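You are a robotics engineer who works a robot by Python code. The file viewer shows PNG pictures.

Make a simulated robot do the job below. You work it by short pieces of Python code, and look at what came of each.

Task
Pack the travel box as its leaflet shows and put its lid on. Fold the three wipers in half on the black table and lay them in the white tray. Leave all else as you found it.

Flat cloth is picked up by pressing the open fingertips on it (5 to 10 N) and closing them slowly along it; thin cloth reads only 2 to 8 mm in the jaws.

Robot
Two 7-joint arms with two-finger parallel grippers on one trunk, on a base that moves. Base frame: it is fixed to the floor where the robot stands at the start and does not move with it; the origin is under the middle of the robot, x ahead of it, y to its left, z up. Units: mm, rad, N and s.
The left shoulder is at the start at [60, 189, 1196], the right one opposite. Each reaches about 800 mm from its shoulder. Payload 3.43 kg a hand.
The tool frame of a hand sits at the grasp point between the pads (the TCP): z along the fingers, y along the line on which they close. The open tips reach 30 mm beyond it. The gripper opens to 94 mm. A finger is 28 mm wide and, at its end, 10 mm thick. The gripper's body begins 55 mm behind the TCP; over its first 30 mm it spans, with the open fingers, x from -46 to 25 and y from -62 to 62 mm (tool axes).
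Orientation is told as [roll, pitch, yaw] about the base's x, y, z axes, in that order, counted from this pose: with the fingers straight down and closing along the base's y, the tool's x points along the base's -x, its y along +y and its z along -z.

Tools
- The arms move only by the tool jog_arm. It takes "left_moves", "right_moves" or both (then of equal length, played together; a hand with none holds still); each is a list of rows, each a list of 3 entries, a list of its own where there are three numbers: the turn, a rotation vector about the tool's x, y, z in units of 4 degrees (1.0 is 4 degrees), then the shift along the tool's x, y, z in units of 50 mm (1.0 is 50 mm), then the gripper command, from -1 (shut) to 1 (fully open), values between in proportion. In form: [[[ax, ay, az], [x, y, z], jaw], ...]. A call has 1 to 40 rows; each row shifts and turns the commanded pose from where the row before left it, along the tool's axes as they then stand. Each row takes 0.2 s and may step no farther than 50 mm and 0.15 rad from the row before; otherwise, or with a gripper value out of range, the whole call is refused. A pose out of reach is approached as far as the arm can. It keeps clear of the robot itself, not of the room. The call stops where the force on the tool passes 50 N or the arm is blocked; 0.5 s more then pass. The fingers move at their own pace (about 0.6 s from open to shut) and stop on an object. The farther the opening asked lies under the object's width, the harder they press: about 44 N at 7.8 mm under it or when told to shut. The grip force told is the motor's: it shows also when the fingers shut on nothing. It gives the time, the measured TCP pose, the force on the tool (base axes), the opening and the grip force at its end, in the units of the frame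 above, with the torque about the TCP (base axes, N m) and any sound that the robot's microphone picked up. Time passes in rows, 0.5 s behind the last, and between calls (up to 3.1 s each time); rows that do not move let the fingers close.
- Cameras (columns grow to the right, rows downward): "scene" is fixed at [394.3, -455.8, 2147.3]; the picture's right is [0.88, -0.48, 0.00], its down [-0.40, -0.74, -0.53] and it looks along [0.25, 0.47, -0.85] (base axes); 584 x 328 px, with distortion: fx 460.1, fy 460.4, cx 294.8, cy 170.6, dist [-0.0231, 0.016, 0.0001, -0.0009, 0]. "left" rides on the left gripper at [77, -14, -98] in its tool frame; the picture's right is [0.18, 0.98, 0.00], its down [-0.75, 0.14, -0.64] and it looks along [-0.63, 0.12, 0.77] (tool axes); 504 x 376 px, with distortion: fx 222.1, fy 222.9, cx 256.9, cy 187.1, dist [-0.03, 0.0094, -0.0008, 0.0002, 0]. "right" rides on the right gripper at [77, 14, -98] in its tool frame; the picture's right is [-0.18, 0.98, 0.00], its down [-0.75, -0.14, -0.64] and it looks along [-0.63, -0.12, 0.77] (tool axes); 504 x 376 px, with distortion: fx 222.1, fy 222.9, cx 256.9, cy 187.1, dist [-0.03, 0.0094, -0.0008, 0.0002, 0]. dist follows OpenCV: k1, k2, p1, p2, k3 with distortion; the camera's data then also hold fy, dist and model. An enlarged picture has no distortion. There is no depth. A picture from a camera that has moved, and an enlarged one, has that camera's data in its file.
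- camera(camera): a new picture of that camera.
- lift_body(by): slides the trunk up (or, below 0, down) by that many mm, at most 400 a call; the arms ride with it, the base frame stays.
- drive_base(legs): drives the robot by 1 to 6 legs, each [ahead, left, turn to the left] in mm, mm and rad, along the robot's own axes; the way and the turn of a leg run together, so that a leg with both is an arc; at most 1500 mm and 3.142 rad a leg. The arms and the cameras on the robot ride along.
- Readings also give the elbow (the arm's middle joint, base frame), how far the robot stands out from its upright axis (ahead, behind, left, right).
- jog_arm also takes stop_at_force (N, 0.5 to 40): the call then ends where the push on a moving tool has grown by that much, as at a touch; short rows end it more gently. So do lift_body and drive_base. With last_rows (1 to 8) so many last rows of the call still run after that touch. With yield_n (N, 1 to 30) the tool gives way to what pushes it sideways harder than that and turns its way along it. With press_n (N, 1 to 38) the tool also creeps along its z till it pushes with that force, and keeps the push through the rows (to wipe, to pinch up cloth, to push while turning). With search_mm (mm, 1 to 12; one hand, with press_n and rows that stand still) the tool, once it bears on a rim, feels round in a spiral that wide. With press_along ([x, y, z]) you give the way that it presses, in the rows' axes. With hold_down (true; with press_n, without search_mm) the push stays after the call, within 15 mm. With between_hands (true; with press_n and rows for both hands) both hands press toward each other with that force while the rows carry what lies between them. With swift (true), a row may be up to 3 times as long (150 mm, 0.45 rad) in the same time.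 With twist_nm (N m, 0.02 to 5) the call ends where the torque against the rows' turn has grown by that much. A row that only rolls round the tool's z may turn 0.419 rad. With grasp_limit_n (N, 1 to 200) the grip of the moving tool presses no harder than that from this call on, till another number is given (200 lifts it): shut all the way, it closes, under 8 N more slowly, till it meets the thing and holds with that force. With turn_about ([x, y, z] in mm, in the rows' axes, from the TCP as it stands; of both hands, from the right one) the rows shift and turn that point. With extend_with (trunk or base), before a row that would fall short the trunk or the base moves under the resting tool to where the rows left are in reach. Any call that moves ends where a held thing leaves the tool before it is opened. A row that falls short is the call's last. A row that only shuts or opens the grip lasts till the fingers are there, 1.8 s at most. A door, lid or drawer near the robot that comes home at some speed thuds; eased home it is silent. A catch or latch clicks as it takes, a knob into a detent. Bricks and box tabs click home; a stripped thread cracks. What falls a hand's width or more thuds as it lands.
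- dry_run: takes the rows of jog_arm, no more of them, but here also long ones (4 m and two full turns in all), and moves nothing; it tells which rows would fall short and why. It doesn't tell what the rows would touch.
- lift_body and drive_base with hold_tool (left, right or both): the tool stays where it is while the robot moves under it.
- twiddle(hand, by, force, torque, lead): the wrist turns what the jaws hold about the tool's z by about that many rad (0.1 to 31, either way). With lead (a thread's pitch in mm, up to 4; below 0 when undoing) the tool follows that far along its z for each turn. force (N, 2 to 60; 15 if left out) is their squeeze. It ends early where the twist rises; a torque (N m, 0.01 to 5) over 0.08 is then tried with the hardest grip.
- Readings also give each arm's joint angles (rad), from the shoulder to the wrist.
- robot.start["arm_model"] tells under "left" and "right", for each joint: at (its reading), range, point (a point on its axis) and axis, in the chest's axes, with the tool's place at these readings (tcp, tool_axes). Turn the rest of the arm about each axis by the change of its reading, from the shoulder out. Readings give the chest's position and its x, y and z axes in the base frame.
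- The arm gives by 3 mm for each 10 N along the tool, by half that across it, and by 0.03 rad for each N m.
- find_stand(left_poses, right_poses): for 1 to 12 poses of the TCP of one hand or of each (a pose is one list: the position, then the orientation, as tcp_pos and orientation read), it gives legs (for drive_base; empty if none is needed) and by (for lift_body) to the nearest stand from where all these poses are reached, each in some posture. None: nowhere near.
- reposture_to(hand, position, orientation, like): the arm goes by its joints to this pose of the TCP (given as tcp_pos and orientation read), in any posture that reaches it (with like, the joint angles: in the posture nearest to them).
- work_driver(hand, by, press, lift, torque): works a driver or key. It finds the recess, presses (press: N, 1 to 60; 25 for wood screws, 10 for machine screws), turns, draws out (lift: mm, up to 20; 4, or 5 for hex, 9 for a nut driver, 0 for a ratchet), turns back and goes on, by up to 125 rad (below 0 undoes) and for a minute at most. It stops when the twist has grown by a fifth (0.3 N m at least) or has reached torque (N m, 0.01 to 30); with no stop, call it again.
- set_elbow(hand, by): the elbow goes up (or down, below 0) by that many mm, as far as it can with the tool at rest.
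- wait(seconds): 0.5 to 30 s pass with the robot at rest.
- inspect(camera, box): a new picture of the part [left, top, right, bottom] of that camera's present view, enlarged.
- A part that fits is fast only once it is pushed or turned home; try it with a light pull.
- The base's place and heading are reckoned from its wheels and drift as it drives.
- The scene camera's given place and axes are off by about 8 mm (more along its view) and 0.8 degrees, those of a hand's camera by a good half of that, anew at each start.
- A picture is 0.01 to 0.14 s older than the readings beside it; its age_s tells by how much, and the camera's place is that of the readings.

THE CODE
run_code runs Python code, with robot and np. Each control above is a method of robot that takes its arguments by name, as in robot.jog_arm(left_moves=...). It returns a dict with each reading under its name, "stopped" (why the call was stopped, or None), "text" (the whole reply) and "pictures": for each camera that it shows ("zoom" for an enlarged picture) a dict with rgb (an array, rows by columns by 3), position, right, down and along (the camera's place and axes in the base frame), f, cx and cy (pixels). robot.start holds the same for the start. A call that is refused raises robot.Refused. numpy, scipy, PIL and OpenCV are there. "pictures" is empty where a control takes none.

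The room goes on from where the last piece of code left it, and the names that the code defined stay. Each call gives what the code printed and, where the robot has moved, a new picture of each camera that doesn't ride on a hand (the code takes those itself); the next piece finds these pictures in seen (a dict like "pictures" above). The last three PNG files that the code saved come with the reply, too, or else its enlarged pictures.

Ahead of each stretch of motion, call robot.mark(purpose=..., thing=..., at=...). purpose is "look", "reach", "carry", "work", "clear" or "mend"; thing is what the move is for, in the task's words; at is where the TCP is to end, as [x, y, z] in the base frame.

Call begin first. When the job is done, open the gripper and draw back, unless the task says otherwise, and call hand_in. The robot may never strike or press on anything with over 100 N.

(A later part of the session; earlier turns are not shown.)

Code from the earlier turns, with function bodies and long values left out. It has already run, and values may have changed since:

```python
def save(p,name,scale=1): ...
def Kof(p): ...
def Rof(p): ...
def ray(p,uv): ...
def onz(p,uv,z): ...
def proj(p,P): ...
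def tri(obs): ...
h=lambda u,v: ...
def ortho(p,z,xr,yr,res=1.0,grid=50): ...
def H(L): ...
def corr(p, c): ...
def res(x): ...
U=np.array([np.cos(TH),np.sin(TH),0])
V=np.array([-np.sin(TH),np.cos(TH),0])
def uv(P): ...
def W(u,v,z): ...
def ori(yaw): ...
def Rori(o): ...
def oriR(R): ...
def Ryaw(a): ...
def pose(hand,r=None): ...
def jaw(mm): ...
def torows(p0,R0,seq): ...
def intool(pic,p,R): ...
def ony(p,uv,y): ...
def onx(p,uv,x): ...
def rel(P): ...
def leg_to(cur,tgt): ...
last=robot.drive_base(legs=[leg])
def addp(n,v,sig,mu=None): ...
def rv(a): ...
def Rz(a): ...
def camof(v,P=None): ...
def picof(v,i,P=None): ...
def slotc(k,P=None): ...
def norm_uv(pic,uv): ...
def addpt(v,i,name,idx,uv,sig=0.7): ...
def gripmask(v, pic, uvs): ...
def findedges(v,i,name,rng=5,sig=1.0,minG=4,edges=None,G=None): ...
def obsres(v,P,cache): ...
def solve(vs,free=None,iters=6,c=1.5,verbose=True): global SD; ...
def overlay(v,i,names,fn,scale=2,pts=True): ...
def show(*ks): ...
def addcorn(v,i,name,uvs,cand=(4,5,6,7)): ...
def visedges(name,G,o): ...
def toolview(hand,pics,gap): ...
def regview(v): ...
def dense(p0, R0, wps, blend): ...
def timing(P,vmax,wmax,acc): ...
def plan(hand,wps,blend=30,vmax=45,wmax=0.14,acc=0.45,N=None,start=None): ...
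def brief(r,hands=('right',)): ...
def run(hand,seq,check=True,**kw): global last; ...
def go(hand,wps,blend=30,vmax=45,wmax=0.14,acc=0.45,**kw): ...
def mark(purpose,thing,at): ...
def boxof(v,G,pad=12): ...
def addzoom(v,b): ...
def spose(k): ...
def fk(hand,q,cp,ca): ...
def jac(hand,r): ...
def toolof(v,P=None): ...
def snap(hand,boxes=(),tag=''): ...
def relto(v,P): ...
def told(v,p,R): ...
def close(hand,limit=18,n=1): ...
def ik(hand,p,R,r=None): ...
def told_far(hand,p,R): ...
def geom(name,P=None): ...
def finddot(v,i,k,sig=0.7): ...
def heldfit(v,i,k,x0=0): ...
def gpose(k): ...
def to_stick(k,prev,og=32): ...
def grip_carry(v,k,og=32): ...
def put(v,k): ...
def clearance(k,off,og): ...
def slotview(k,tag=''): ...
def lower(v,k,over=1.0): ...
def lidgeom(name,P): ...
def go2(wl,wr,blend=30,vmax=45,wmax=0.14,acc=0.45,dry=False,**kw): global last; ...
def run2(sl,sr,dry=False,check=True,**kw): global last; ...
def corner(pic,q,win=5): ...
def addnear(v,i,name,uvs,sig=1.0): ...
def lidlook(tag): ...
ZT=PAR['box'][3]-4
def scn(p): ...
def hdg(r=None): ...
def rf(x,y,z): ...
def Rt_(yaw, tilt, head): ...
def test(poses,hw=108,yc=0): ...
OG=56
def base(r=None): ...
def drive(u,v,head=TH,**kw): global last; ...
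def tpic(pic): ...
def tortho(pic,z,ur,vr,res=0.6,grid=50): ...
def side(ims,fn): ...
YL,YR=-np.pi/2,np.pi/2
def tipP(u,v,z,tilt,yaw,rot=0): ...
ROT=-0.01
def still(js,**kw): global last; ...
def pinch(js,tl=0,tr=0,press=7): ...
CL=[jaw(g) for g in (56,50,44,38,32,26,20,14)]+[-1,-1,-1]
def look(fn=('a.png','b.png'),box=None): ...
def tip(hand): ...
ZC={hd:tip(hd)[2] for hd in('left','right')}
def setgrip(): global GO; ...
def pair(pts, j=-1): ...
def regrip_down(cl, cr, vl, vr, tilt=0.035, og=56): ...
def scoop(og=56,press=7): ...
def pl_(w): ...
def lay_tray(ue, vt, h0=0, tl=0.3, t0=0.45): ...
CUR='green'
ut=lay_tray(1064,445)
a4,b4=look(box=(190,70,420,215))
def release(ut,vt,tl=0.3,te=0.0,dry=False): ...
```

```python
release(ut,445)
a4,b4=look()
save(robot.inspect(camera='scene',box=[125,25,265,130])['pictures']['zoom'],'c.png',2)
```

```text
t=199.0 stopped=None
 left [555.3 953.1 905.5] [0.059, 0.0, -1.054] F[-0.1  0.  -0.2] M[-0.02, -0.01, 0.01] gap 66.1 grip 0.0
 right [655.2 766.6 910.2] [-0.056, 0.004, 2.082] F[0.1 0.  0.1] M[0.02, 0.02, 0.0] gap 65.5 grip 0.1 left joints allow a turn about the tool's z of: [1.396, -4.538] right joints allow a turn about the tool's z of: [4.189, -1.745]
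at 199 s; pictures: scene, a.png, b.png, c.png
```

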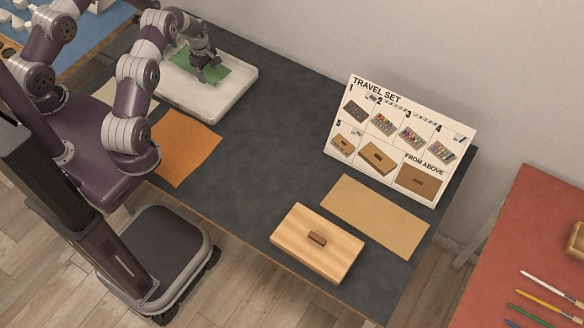

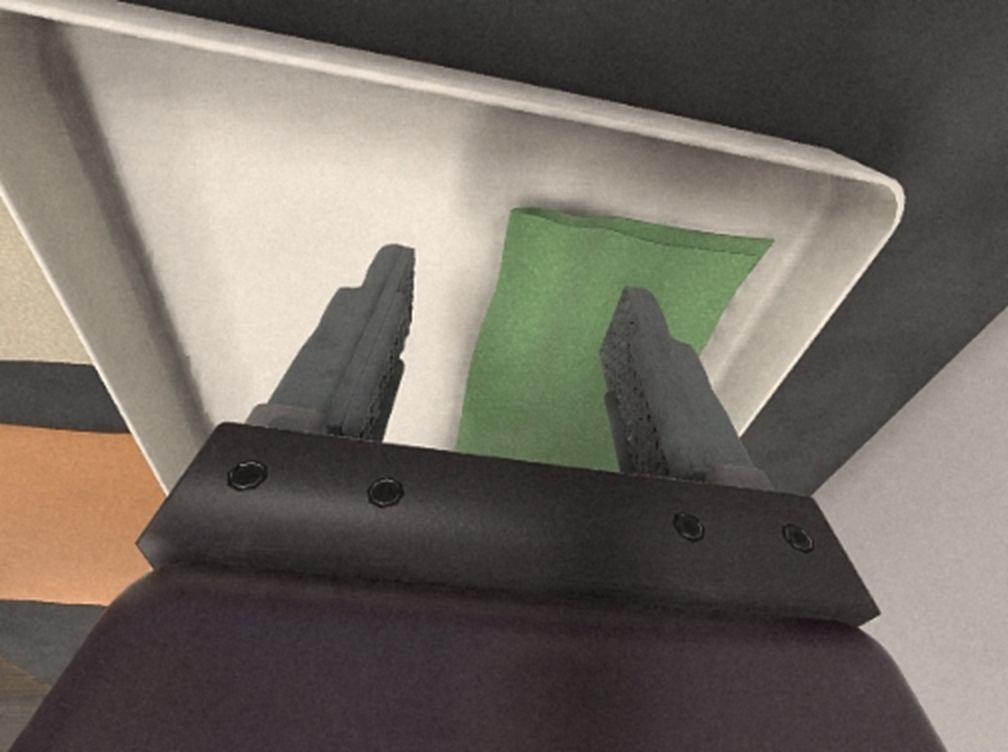

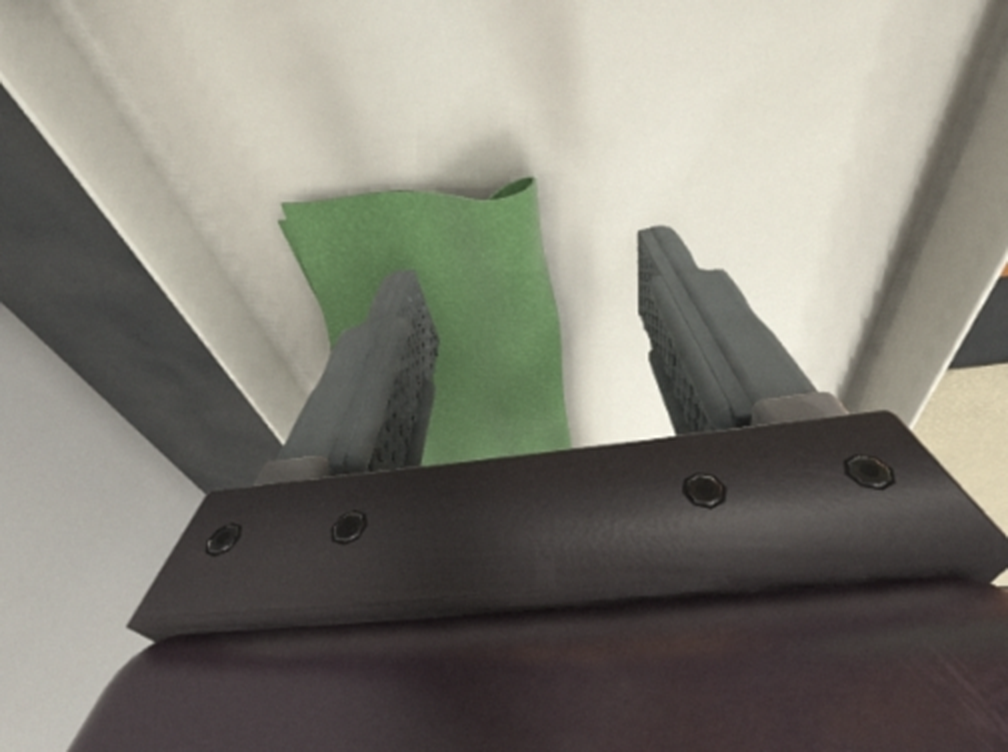

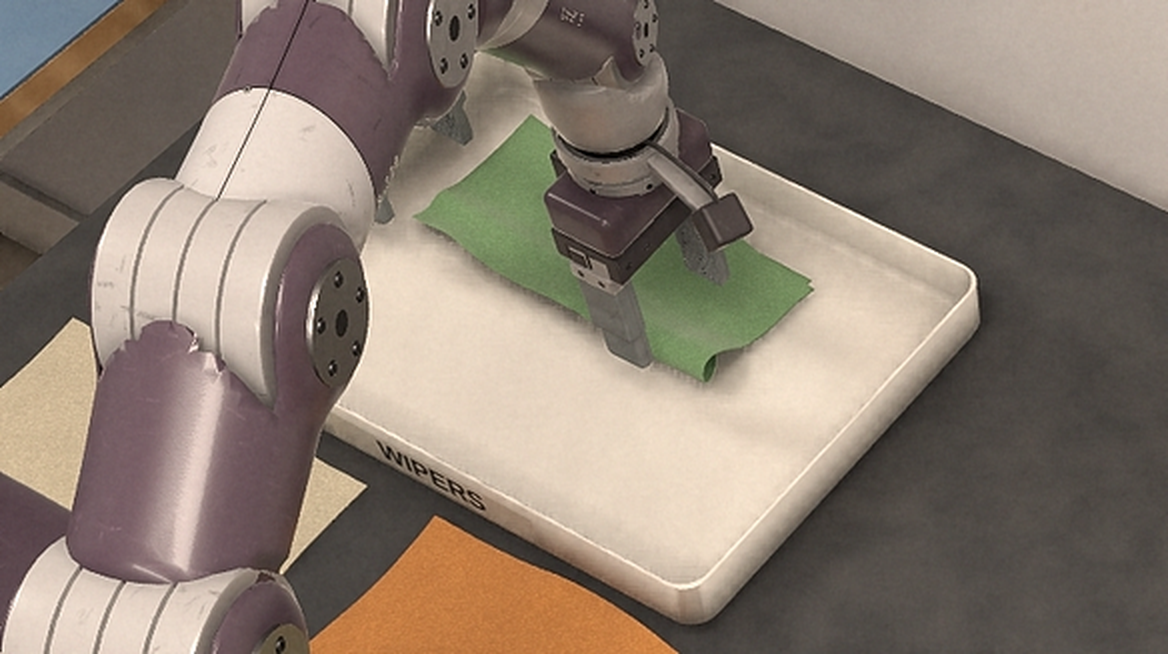

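```python
side([tortho(picof(a4,0),ZT+6,(880,1110),(380,620),0.42),tortho(picof(b4,0),ZT+6,(880,1110),(270,510),0.42)],'c.png')
def ready():
    hd=hdg();out=[]
    for hand,yw,sg in (('left',YL,1),('right',YR,-1)):
        p,R=pose(hand);out.append([(p+[0,0,55]-U*15,R,jaw(OG)),(rf(430,sg*106,965),Rt_(yw,0,hd),jaw(OG))])
    go2(*out,blend=40)
CUR='orange';mark('reach','orange wiper',W(653,378,965))
ready();drive(226,273)
a,b=look()
```

```text
t=201.6 stopped=None
 left [502.4 811.1 965.4] [-0.003, 0.001, -1.061] F[-0.1  0.   0. ] M[-0.01, -0.01, 0.01] gap 56.3 grip 0.1
 right [606.5 626.8 964.5] [-0.002, -0.003, 2.082] F[-0.2  0.3  0.1] M[-0.02, -0.03, 0.0] gap 55.4 grip 0.0 left joints allow a turn about the tool's z of: [1.571, -4.363] right joints allow a turn about the tool's z of: [4.363, -1.571]
t=203.4 stopped=None
 left [382.2 656.1 964. ] [-0.005, 0.002, -1.058] F[0. 0. 0.] M[0.0, -0.01, 0.01] gap 56.3 grip 0.1
 right [487.7 472.2 963. ] [0.0, -0.002, 2.086] F[ 0.2  0.4 -0.1] M[-0.03, 0.02, -0.01] gap 55.4 grip 0.1
base [ 226.1  277.2 1195.6] -0.0065311447448827
at 203 s; pictures: scene, c.png, a.png, b.png
```

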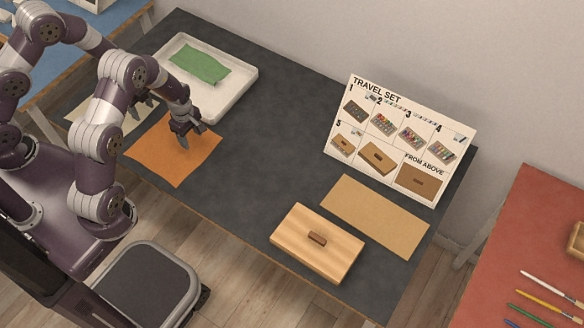

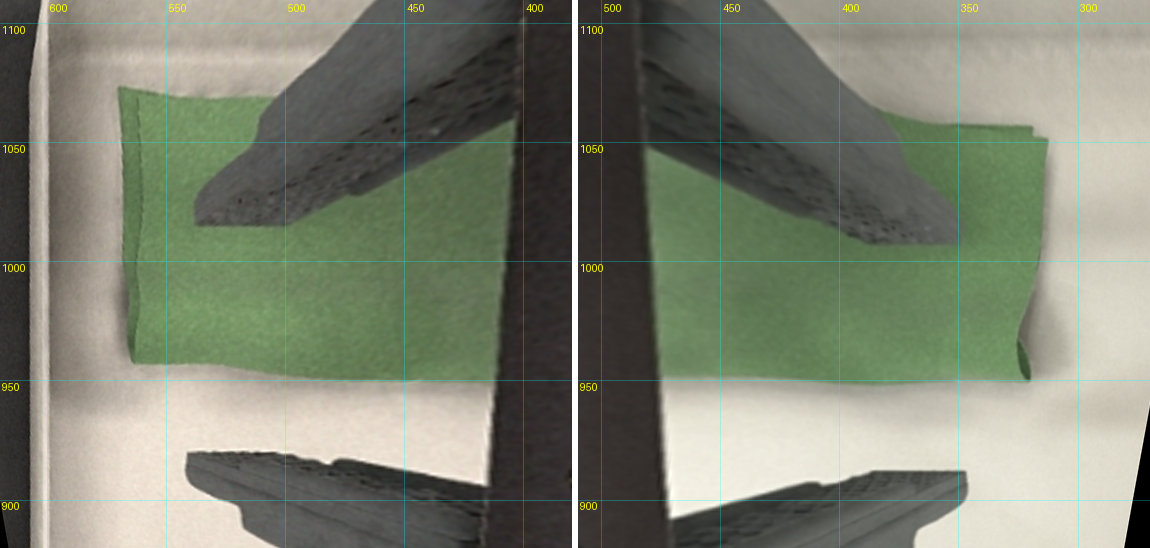

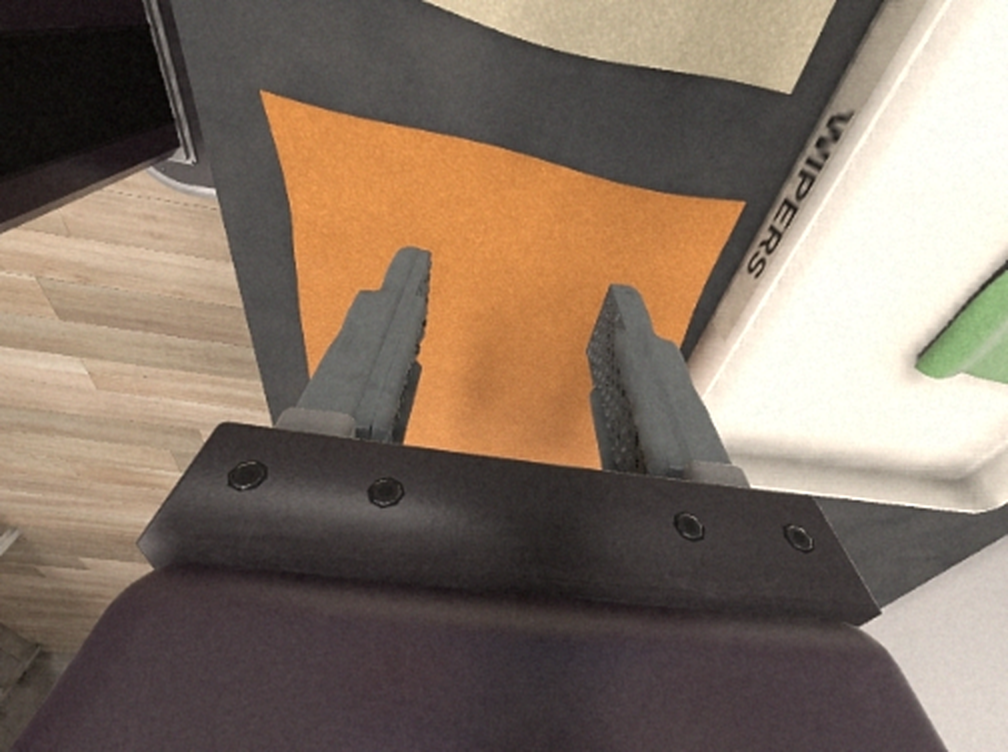

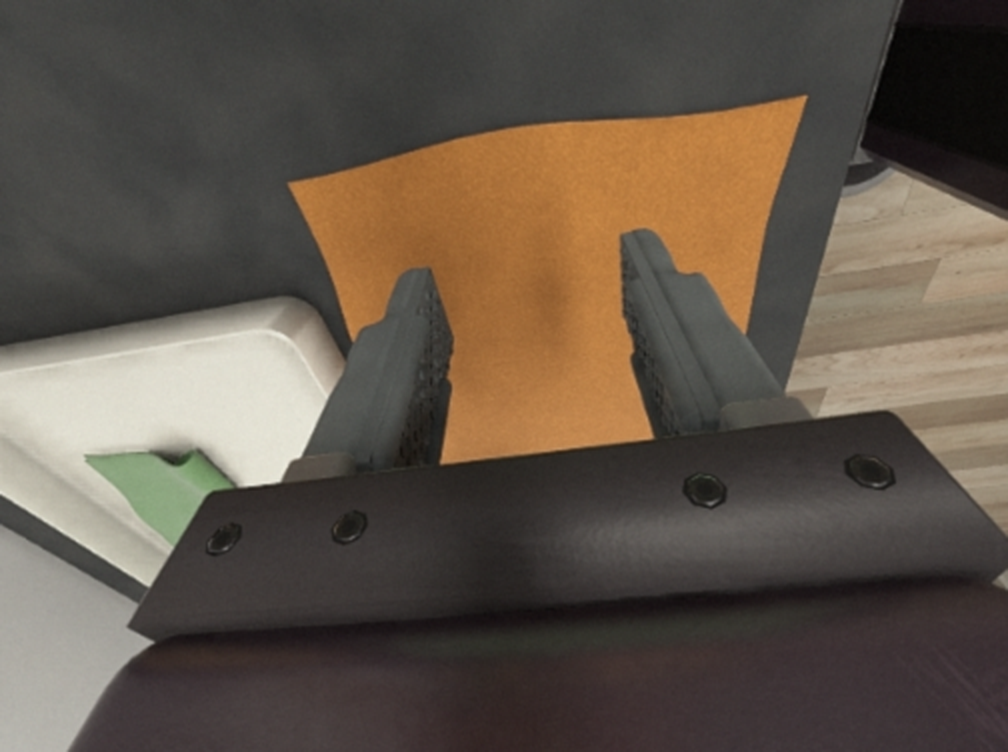

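```python
def start_fold(a,b,cl,cr):
    cl=uv(onz(picof(a,0),H(cl),ZT+1));cr=uv(onz(picof(b,0),H(cr),ZT+1));print(cl,cr)
    ml,mr=cl.mean(0),cr.mean(0)
    pl,Rl=told(a,*tipP(ml[0],ml[1]-22.5,ZT+5,-0.002,YL,ROT));pr,Rr=told(b,*tipP(mr[0]+1,mr[1]+20,ZT+5,-0.003,YR,ROT))
    mark('reach',CUR+' wiper',pl-[0,0,5])
    go2([(pl,Rl,jaw(OG))],[(pr,Rr,jaw(OG))],vmax=35,acc=0.4)
    M0={hd:np.array(last[hd+'_moment']) for hd in('left','right')}
    mark('work',CUR+' wiper',pl-[0,0,5])
    still([jaw(OG)]*5,press_n=7);off={}
    for hd in('left','right'):
        F=np.array(last[hd+'_contact_force']);off[hd]=-((np.array(last[hd+'_moment'])-M0[hd])@V+0.03*(F@U))/max(F[2],1)*1000;print(hd,'force centre ahead by',round(off[hd],1),'tip z',round(tip(hd)[2],1))
        assert F[2]>4
    pinch(CL,float(np.clip(off['left']*2.2e-4,-.008,.008)),float(np.clip(off['right']*2.2e-4,-.008,.008)))
    return look()
a2,b2=start_fold(a,b,[(259,89),(747,201)],[(808,95),(287,183)])
```

```text
[[530.8 404.9 822.2]
 [781.6 398.5 822.2]] [[527.2 152.4 822.2]
 [778.3 145.7 822.2]]
t=205.1 stopped=None
 left [378.3 652.4 856.4] [-0.004, 0.002, -1.058] F[-0.1  0.   0. ] M[-0.01, -0.01, 0.01] gap 56.3 grip 0.2
 right [479.2 469.  858.7] [0.002, -0.002, 2.077] F[-0.1  0.1  0. ] M[0.01, 0.0, 0.0] gap 55.4 grip 0.0 left joints allow a turn about the tool's z of: [1.571, -4.363] right joints allow a turn about the tool's z of: [4.363, -1.571]
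t=206.3 stopped=None
 left [377.3 652.8 848.8] [-0.004, 0.002, -1.058] F[-2.1 -0.3  8.4] M[-0.01, 0.15, 0.02] gap 56.3 grip 0.7
 right [479.1 468.8 854. ] [0.0, -0.002, 2.077] F[-0.4  1.3  6.6] M[-0.06, -0.01, 0.0] gap 55.4 grip 0.1 left joints allow a turn about the tool's z of: [1.571, -4.363] right joints allow a turn about the tool's z of: [4.363, -1.571]
[-0.32, 0.02, 1.47] [-0.43, 0.52, 2.82]
left force centre ahead by -9.5 tip z 818.8
right force centre ahead by -5.3 tip z 824.0
t=215.0 stopped=None
 left [377.4 652.3 848.8] [-0.005, 0.007, -1.063] F[-1.9 -1.5  4.3] M[-0.05, 0.05, 0.02] gap 4.8 grip 5.0
 right [479.2 468.6 854. ] [0.002, 0.0, 2.077] F[-1.7  1.2  7. ] M[-0.03, 0.03, -0.02] gap 2.3 grip 44.4 left joints allow a turn about the tool's z of: [1.571, -4.363] right joints allow a turn about the tool's z of: [4.363, -1.571]
at 215 s; pictures: scene, a.png, b.png
```

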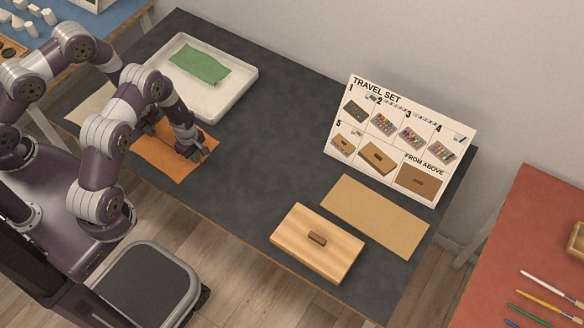

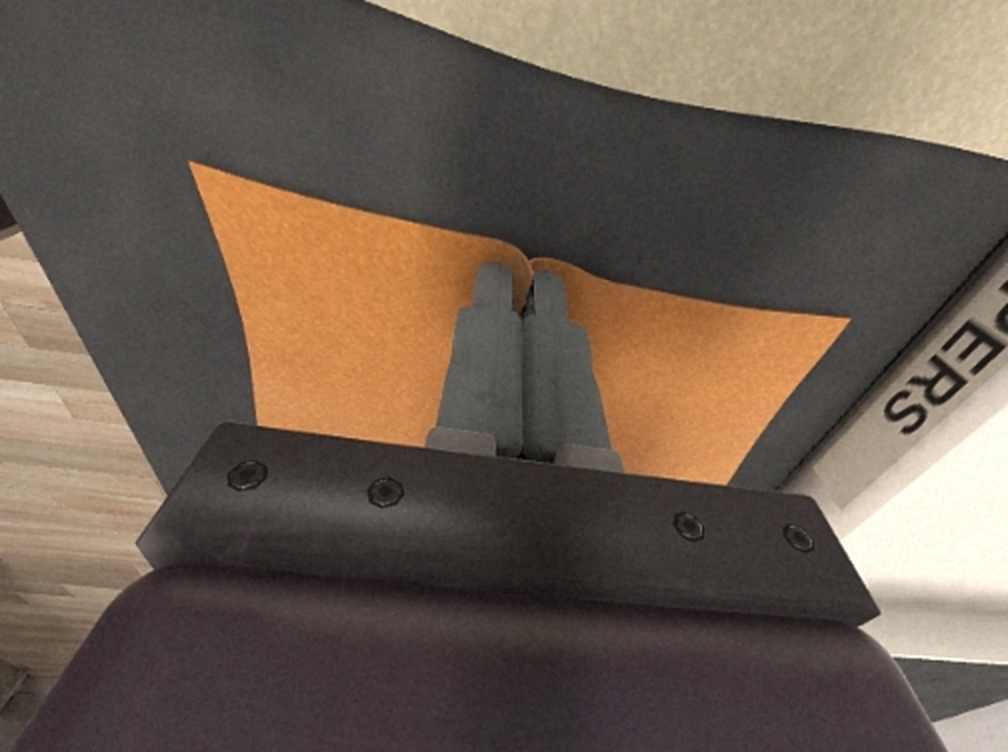

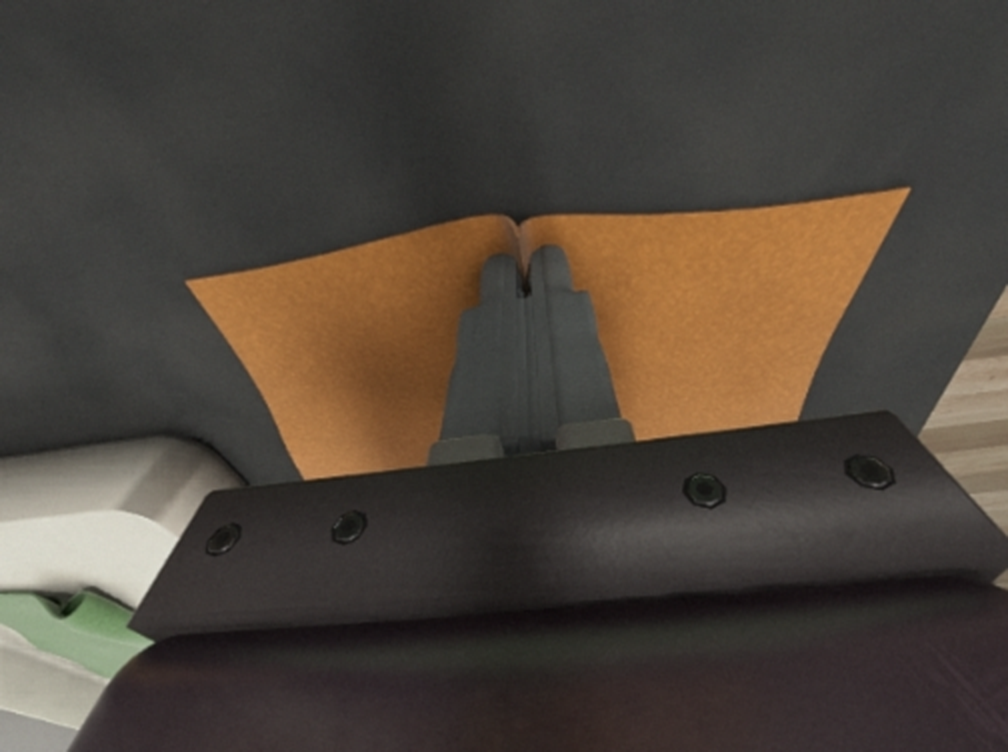

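```python
print(uv(onz(picof(a2,0),H([(188,160),(852,318)]),ZT+1)),uv(toolof(a2)[0]));print(uv(onz(picof(b2,0),H([(911,186),(185,281)]),ZT+1)),uv(toolof(b2)[0]))
last=robot.wait(seconds=0.5);brief(last,('left','right'))
a3,b3=look(box=(220,95,305,175))
save(robot.inspect(camera='scene',box=[115,100,235,190])['pictures']['zoom'],'c.png',2)
```

```text
[[557.6 408.5 822.2]
 [766.5 395.5 822.2]] [653.3 378.5 850.3]
[[543.5 155.4 822.2]
 [755.1 144.1 822.2]] [650.6 168.3 851.6]
t=215.5 stopped=None
 left [377.4 652.4 848.7] [-0.005, 0.005, -1.063] F[-2.1 -1.5  5.1] M[-0.05, 0.05, 0.02] gap 4.8 grip 4.4
 right [479.2 468.6 854. ] [0.002, 0.0, 2.077] F[-1.6  1.2  6.7] M[-0.03, 0.02, -0.02] gap 2.3 grip 44.0
at 216 s; pictures: scene, a.png, b.png, c.png
```

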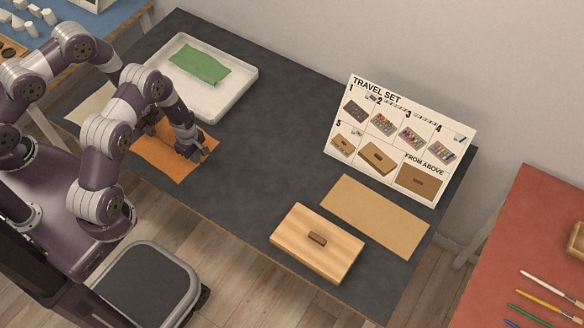

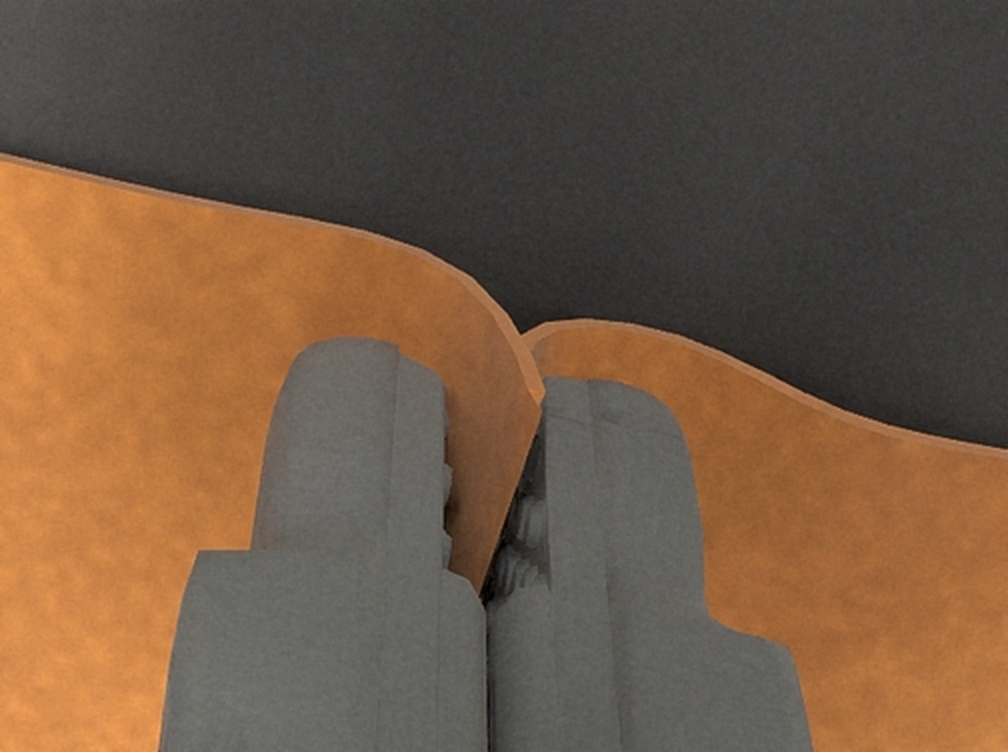

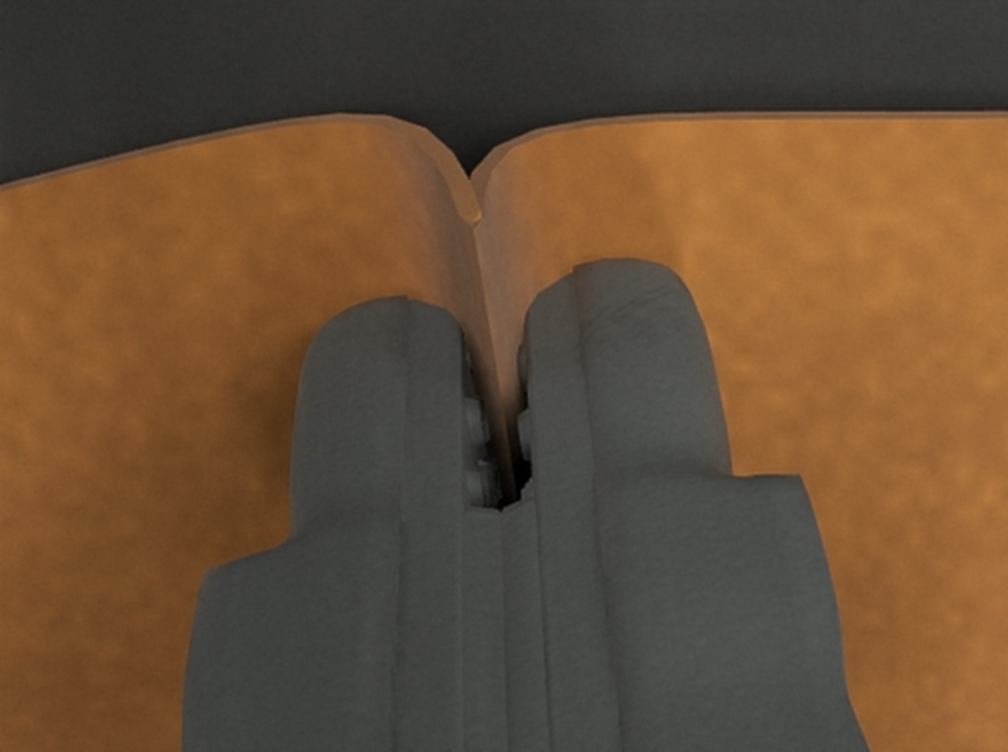

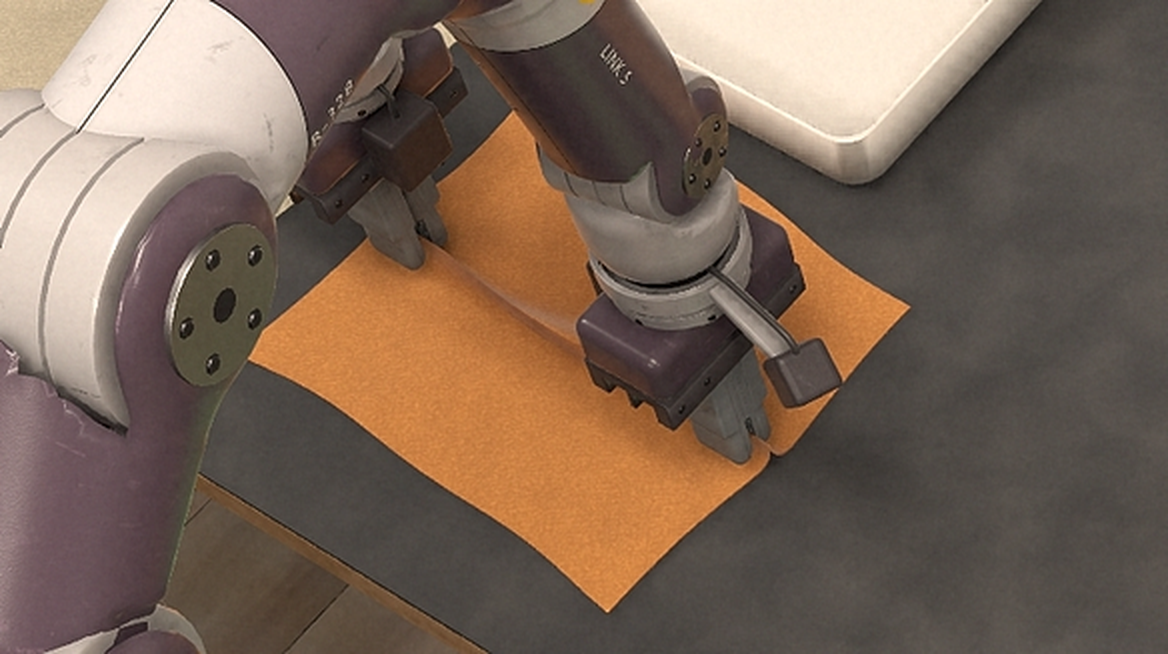

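```python
still([-1]*3,grasp_limit_n=25)
a3,b3=look(box=(220,95,305,175))
```

```text
t=216.5 stopped=None
 left [377.4 652.3 848.7] [-0.008, 0.005, -1.061] F[-2.5 -1.7  4.8] M[-0.04, 0.03, 0.03] gap 2.5 grip 26.9
 right [479.1 468.6 853.9] [0.002, 0.0, 2.077] F[-1.3  1.1  7.1] M[-0.04, 0.03, -0.01] gap 2.5 grip 27.0 left joints allow a turn about the tool's z of: [1.571, -4.363] right joints allow a turn about the tool's z of: [4.363, -1.571]
[-2.36, -1.72, 4.8] [-1.42, 1.14, 7.04]
at 217 s; pictures: scene, a.png, b.png
```

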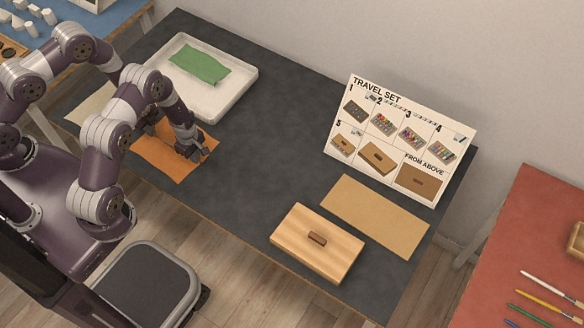

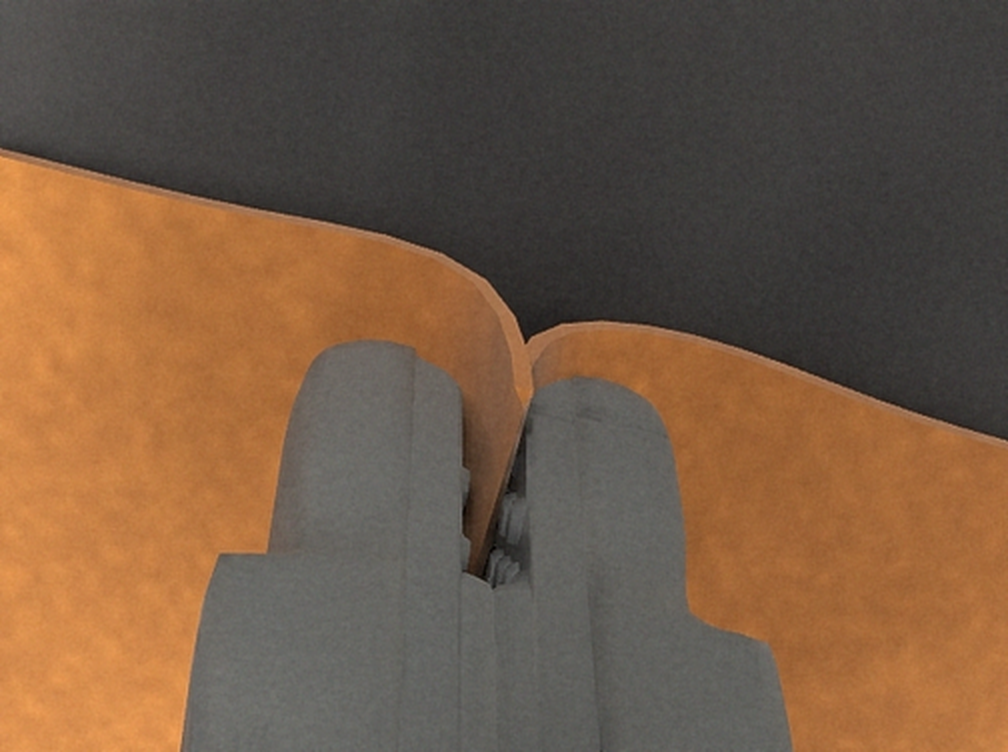

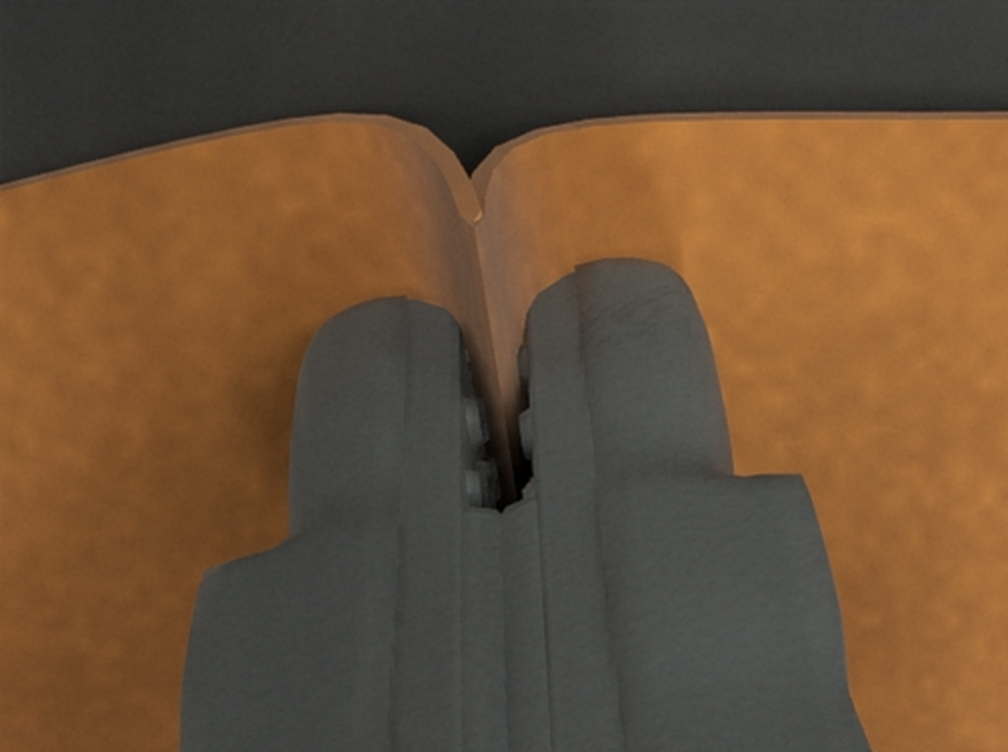

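```python
def fold_lay():
    global ZC
    ZC={hd:tip(hd)[2] for hd in('left','right')}
    c=setgrip();vc=c[1];print(c,GO)
    mark('work',CUR+' wiper',W(618,vc+105,ZT+38))
    go2(*pair([(c[0]+2,vc,78,0),(c[0]+30,vc,130,0.05),(738,vc,127,0.1)]),blend=40,vmax=26,acc=0.4)
    assert min(last['left_finger_gap'],last['right_finger_gap'])>1.5
    go2(*pair([(698,vc,93,0.15),(616,vc,9,0.22)]),blend=25,vmax=20,acc=0.4)
    return vc
def fold_release(vc,ue=616):
    mark('clear',CUR+' wiper',W(ue-5,vc+105,ZT+58))
    run2(*pair([(ue-2,vc,10,0.22,jaw(24)),(ue-6,vc,13,0.2,jaw(44)),(ue-8,vc,19,0.16,jaw(56)),(ue-4,vc,25,0.1,jaw(56)),(ue,vc,26,0.06,jaw(56))]))
vc=fold_lay();fold_release(vc)
a3,b3=look()
side([tortho(picof(a3,0),ZT+3,(550,780),(240,440),0.4),tortho(picof(b3,0),ZT+3,(550,780),(110,310),0.4)],'c.png')
```

```text
[650.  273.6 821.3] {'left': array([  1.4, 105.1]), 'right': array([  -1.4, -105.1])}
t=219.6 stopped=None
 left [451.5 694.9 973.8] [0.099, -0.002, -1.061] F[ 0.  -0.3 -0.3] M[-0.03, -0.02, 0.02] gap 2.5 grip 26.9
 right [552.4 509.8 977.5] [-0.098, -0.002, 2.079] F[-0.2  0.7 -0.1] M[-0.04, 0.03, 0.0] gap 2.5 grip 26.7 left joints allow a turn about the tool's z of: [1.571, -4.363] right joints allow a turn about the tool's z of: [4.363, -1.571]
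t=223.6 stopped=None
 left [341.9 631.9 856.4] [0.22, 0.002, -1.059] F[-0.2  0.   0.1] M[-0.01, 0.01, 0.01] gap 2.5 grip 27.1
 right [444.1 449.  861.9] [-0.222, 0.002, 2.082] F[-0.1  0.3  0.4] M[-0.03, 0.04, 0.0] gap 2.5 grip 27.1 left joints allow a turn about the tool's z of: [4.538, -4.014] right joints allow a turn about the tool's z of: [4.014, -4.538]
t=225.7 stopped=None
 left [346.7 635.1 874.1] [0.066, -0.004, -1.059] F[-0.2  0.   0. ] M[-0.01, -0.02, 0.0] gap 55.6 grip 0.0
 right [449.5 451.6 880. ] [-0.061, -0.002, 2.082] F[0.4 0.  0.2] M[0.02, 0.04, 0.0] gap 56.5 grip 0.2 left joints allow a turn about the tool's z of: [4.189, -4.189] right joints allow a turn about the tool's z of: [4.189, -3.665]
at 226 s; pictures: scene, a.png, b.png, c.png
```

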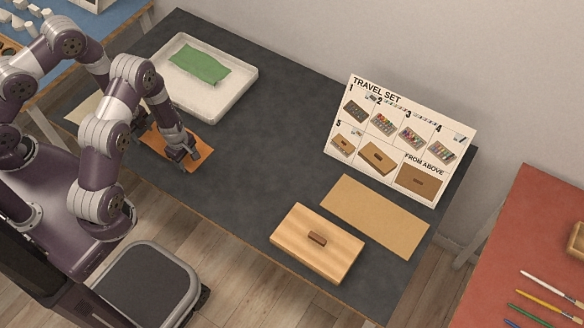

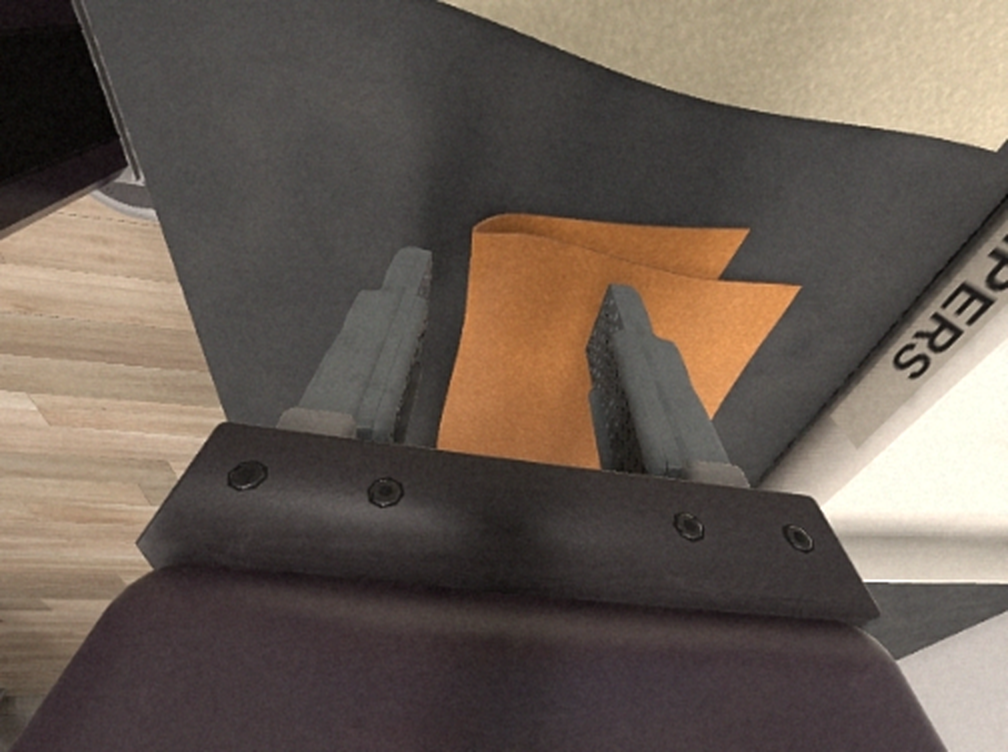

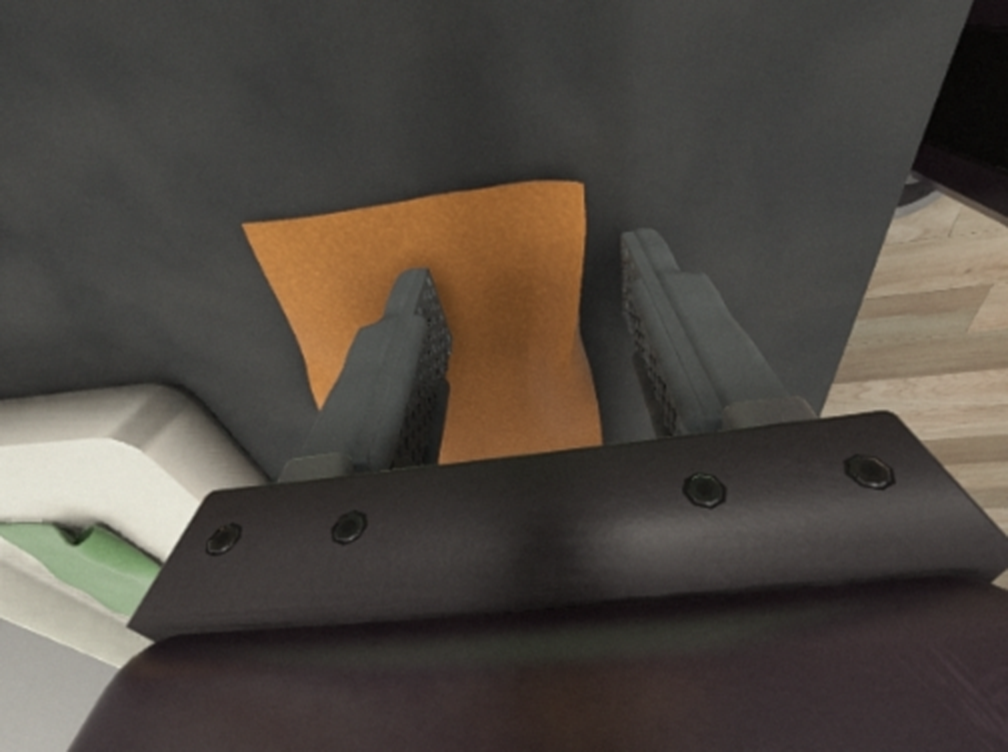

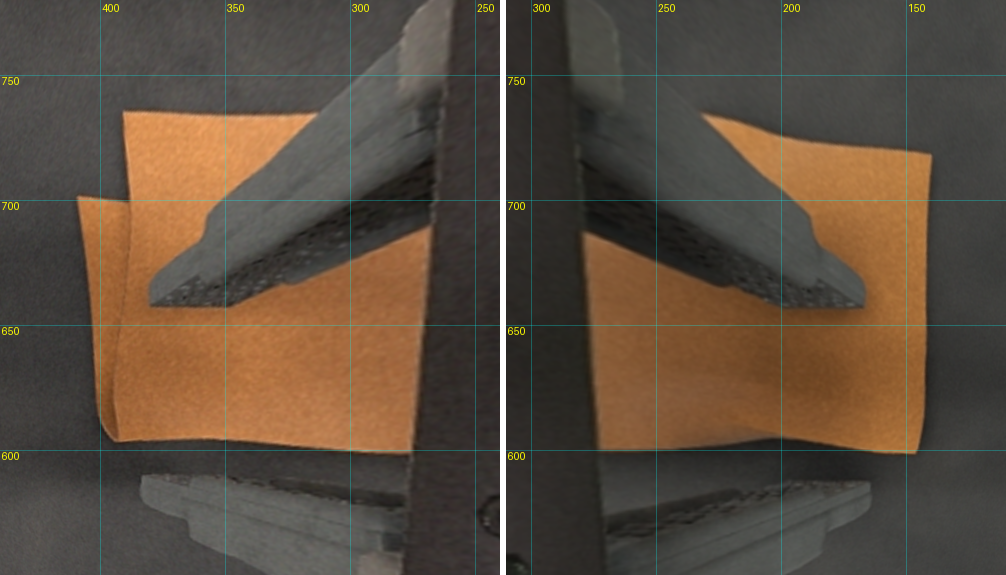

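```python
mark('mend','orange wiper',W(649,381,ZT+32))
def tl_(u,v,hh,t=0,j=None): return (*tipP(u,v,ZC['left']+hh,t,YL,ROT),jaw(12) if j is None else j)
def tr_(u,v,hh,t=0,j=None): return (*tipP(u,v,ZC['right']+hh,t,YR,ROT),jaw(12) if j is None else j)
go2([tl_(681,369,24),tl_(683,369,4)],[tr_(679,170,24),tr_(681,170,4)],blend=14,vmax=22,acc=0.5)
still([jaw(12)]*4,press_n=4)
pl,Rl=pose('left');pr,Rr=pose('right');n=7
run2([(pl+W(-30,11.5,0)*(i+1)/n,Rl,jaw(12)) for i in range(n)],[(pr+W(-3,11.5,0)*(i+1)/n,Rr,jaw(12)) for i in range(n)],check=False,press_n=4)
a3,b3=look()
side([tortho(picof(a3,0),ZT+3,(550,780),(240,440),0.4),tortho(picof(b3,0),ZT+3,(550,780),(110,310),0.4)],'c.png')
```

```text
t=228.5 stopped=None
 left [408.2 659.3 853.6] [-0.002, 0.003, -1.065] F[-0.1  0.  -0.2] M[-0.02, 0.0, 0.01] gap 12.6 grip 0.1
 right [505.6 485.3 857.5] [0.0, 0.002, 2.078] F[0.  0.2 0.1] M[0.0, 0.0, 0.0] gap 12.4 grip 0.2 left joints allow a turn about the tool's z of: [1.571, -4.363] right joints allow a turn about the tool's z of: [4.363, -1.571]
t=229.6 stopped=None
 left [408.3 659.1 849.7] [-0.002, 0.003, -1.065] F[ 0.  -2.3  4.7] M[-0.02, -0.01, 0.01] gap 12.4 grip 0.1
 right [505.5 484.9 855.1] [-0.002, 0.002, 2.078] F[-0.7  2.   3.8] M[0.01, 0.01, 0.01] gap 12.4 grip 0.0 left joints allow a turn about the tool's z of: [1.571, -4.363] right joints allow a turn about the tool's z of: [4.363, -1.571]
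[-0.01, -0.04, 1.0] [-0.21, 0.69, 1.83]
t=231.4 stopped=None
 left [377.6 653.8 850. ] [0.002, 0.004, -1.065] F[ 2.3 -0.7  4.2] M[0.01, -0.04, 0.01] gap 12.4 grip 0.0
 right [498.2 492.9 855.2] [-0.002, 0.003, 2.077] F[ 2.  -1.5  5.1] M[-0.1, -0.05, 0.01] gap 12.4 grip 0.0 left joints allow a turn about the tool's z of: [1.571, -4.363] right joints allow a turn about the tool's z of: [4.363, -1.571]
at 231 s; pictures: scene, a.png, b.png, c.png
```

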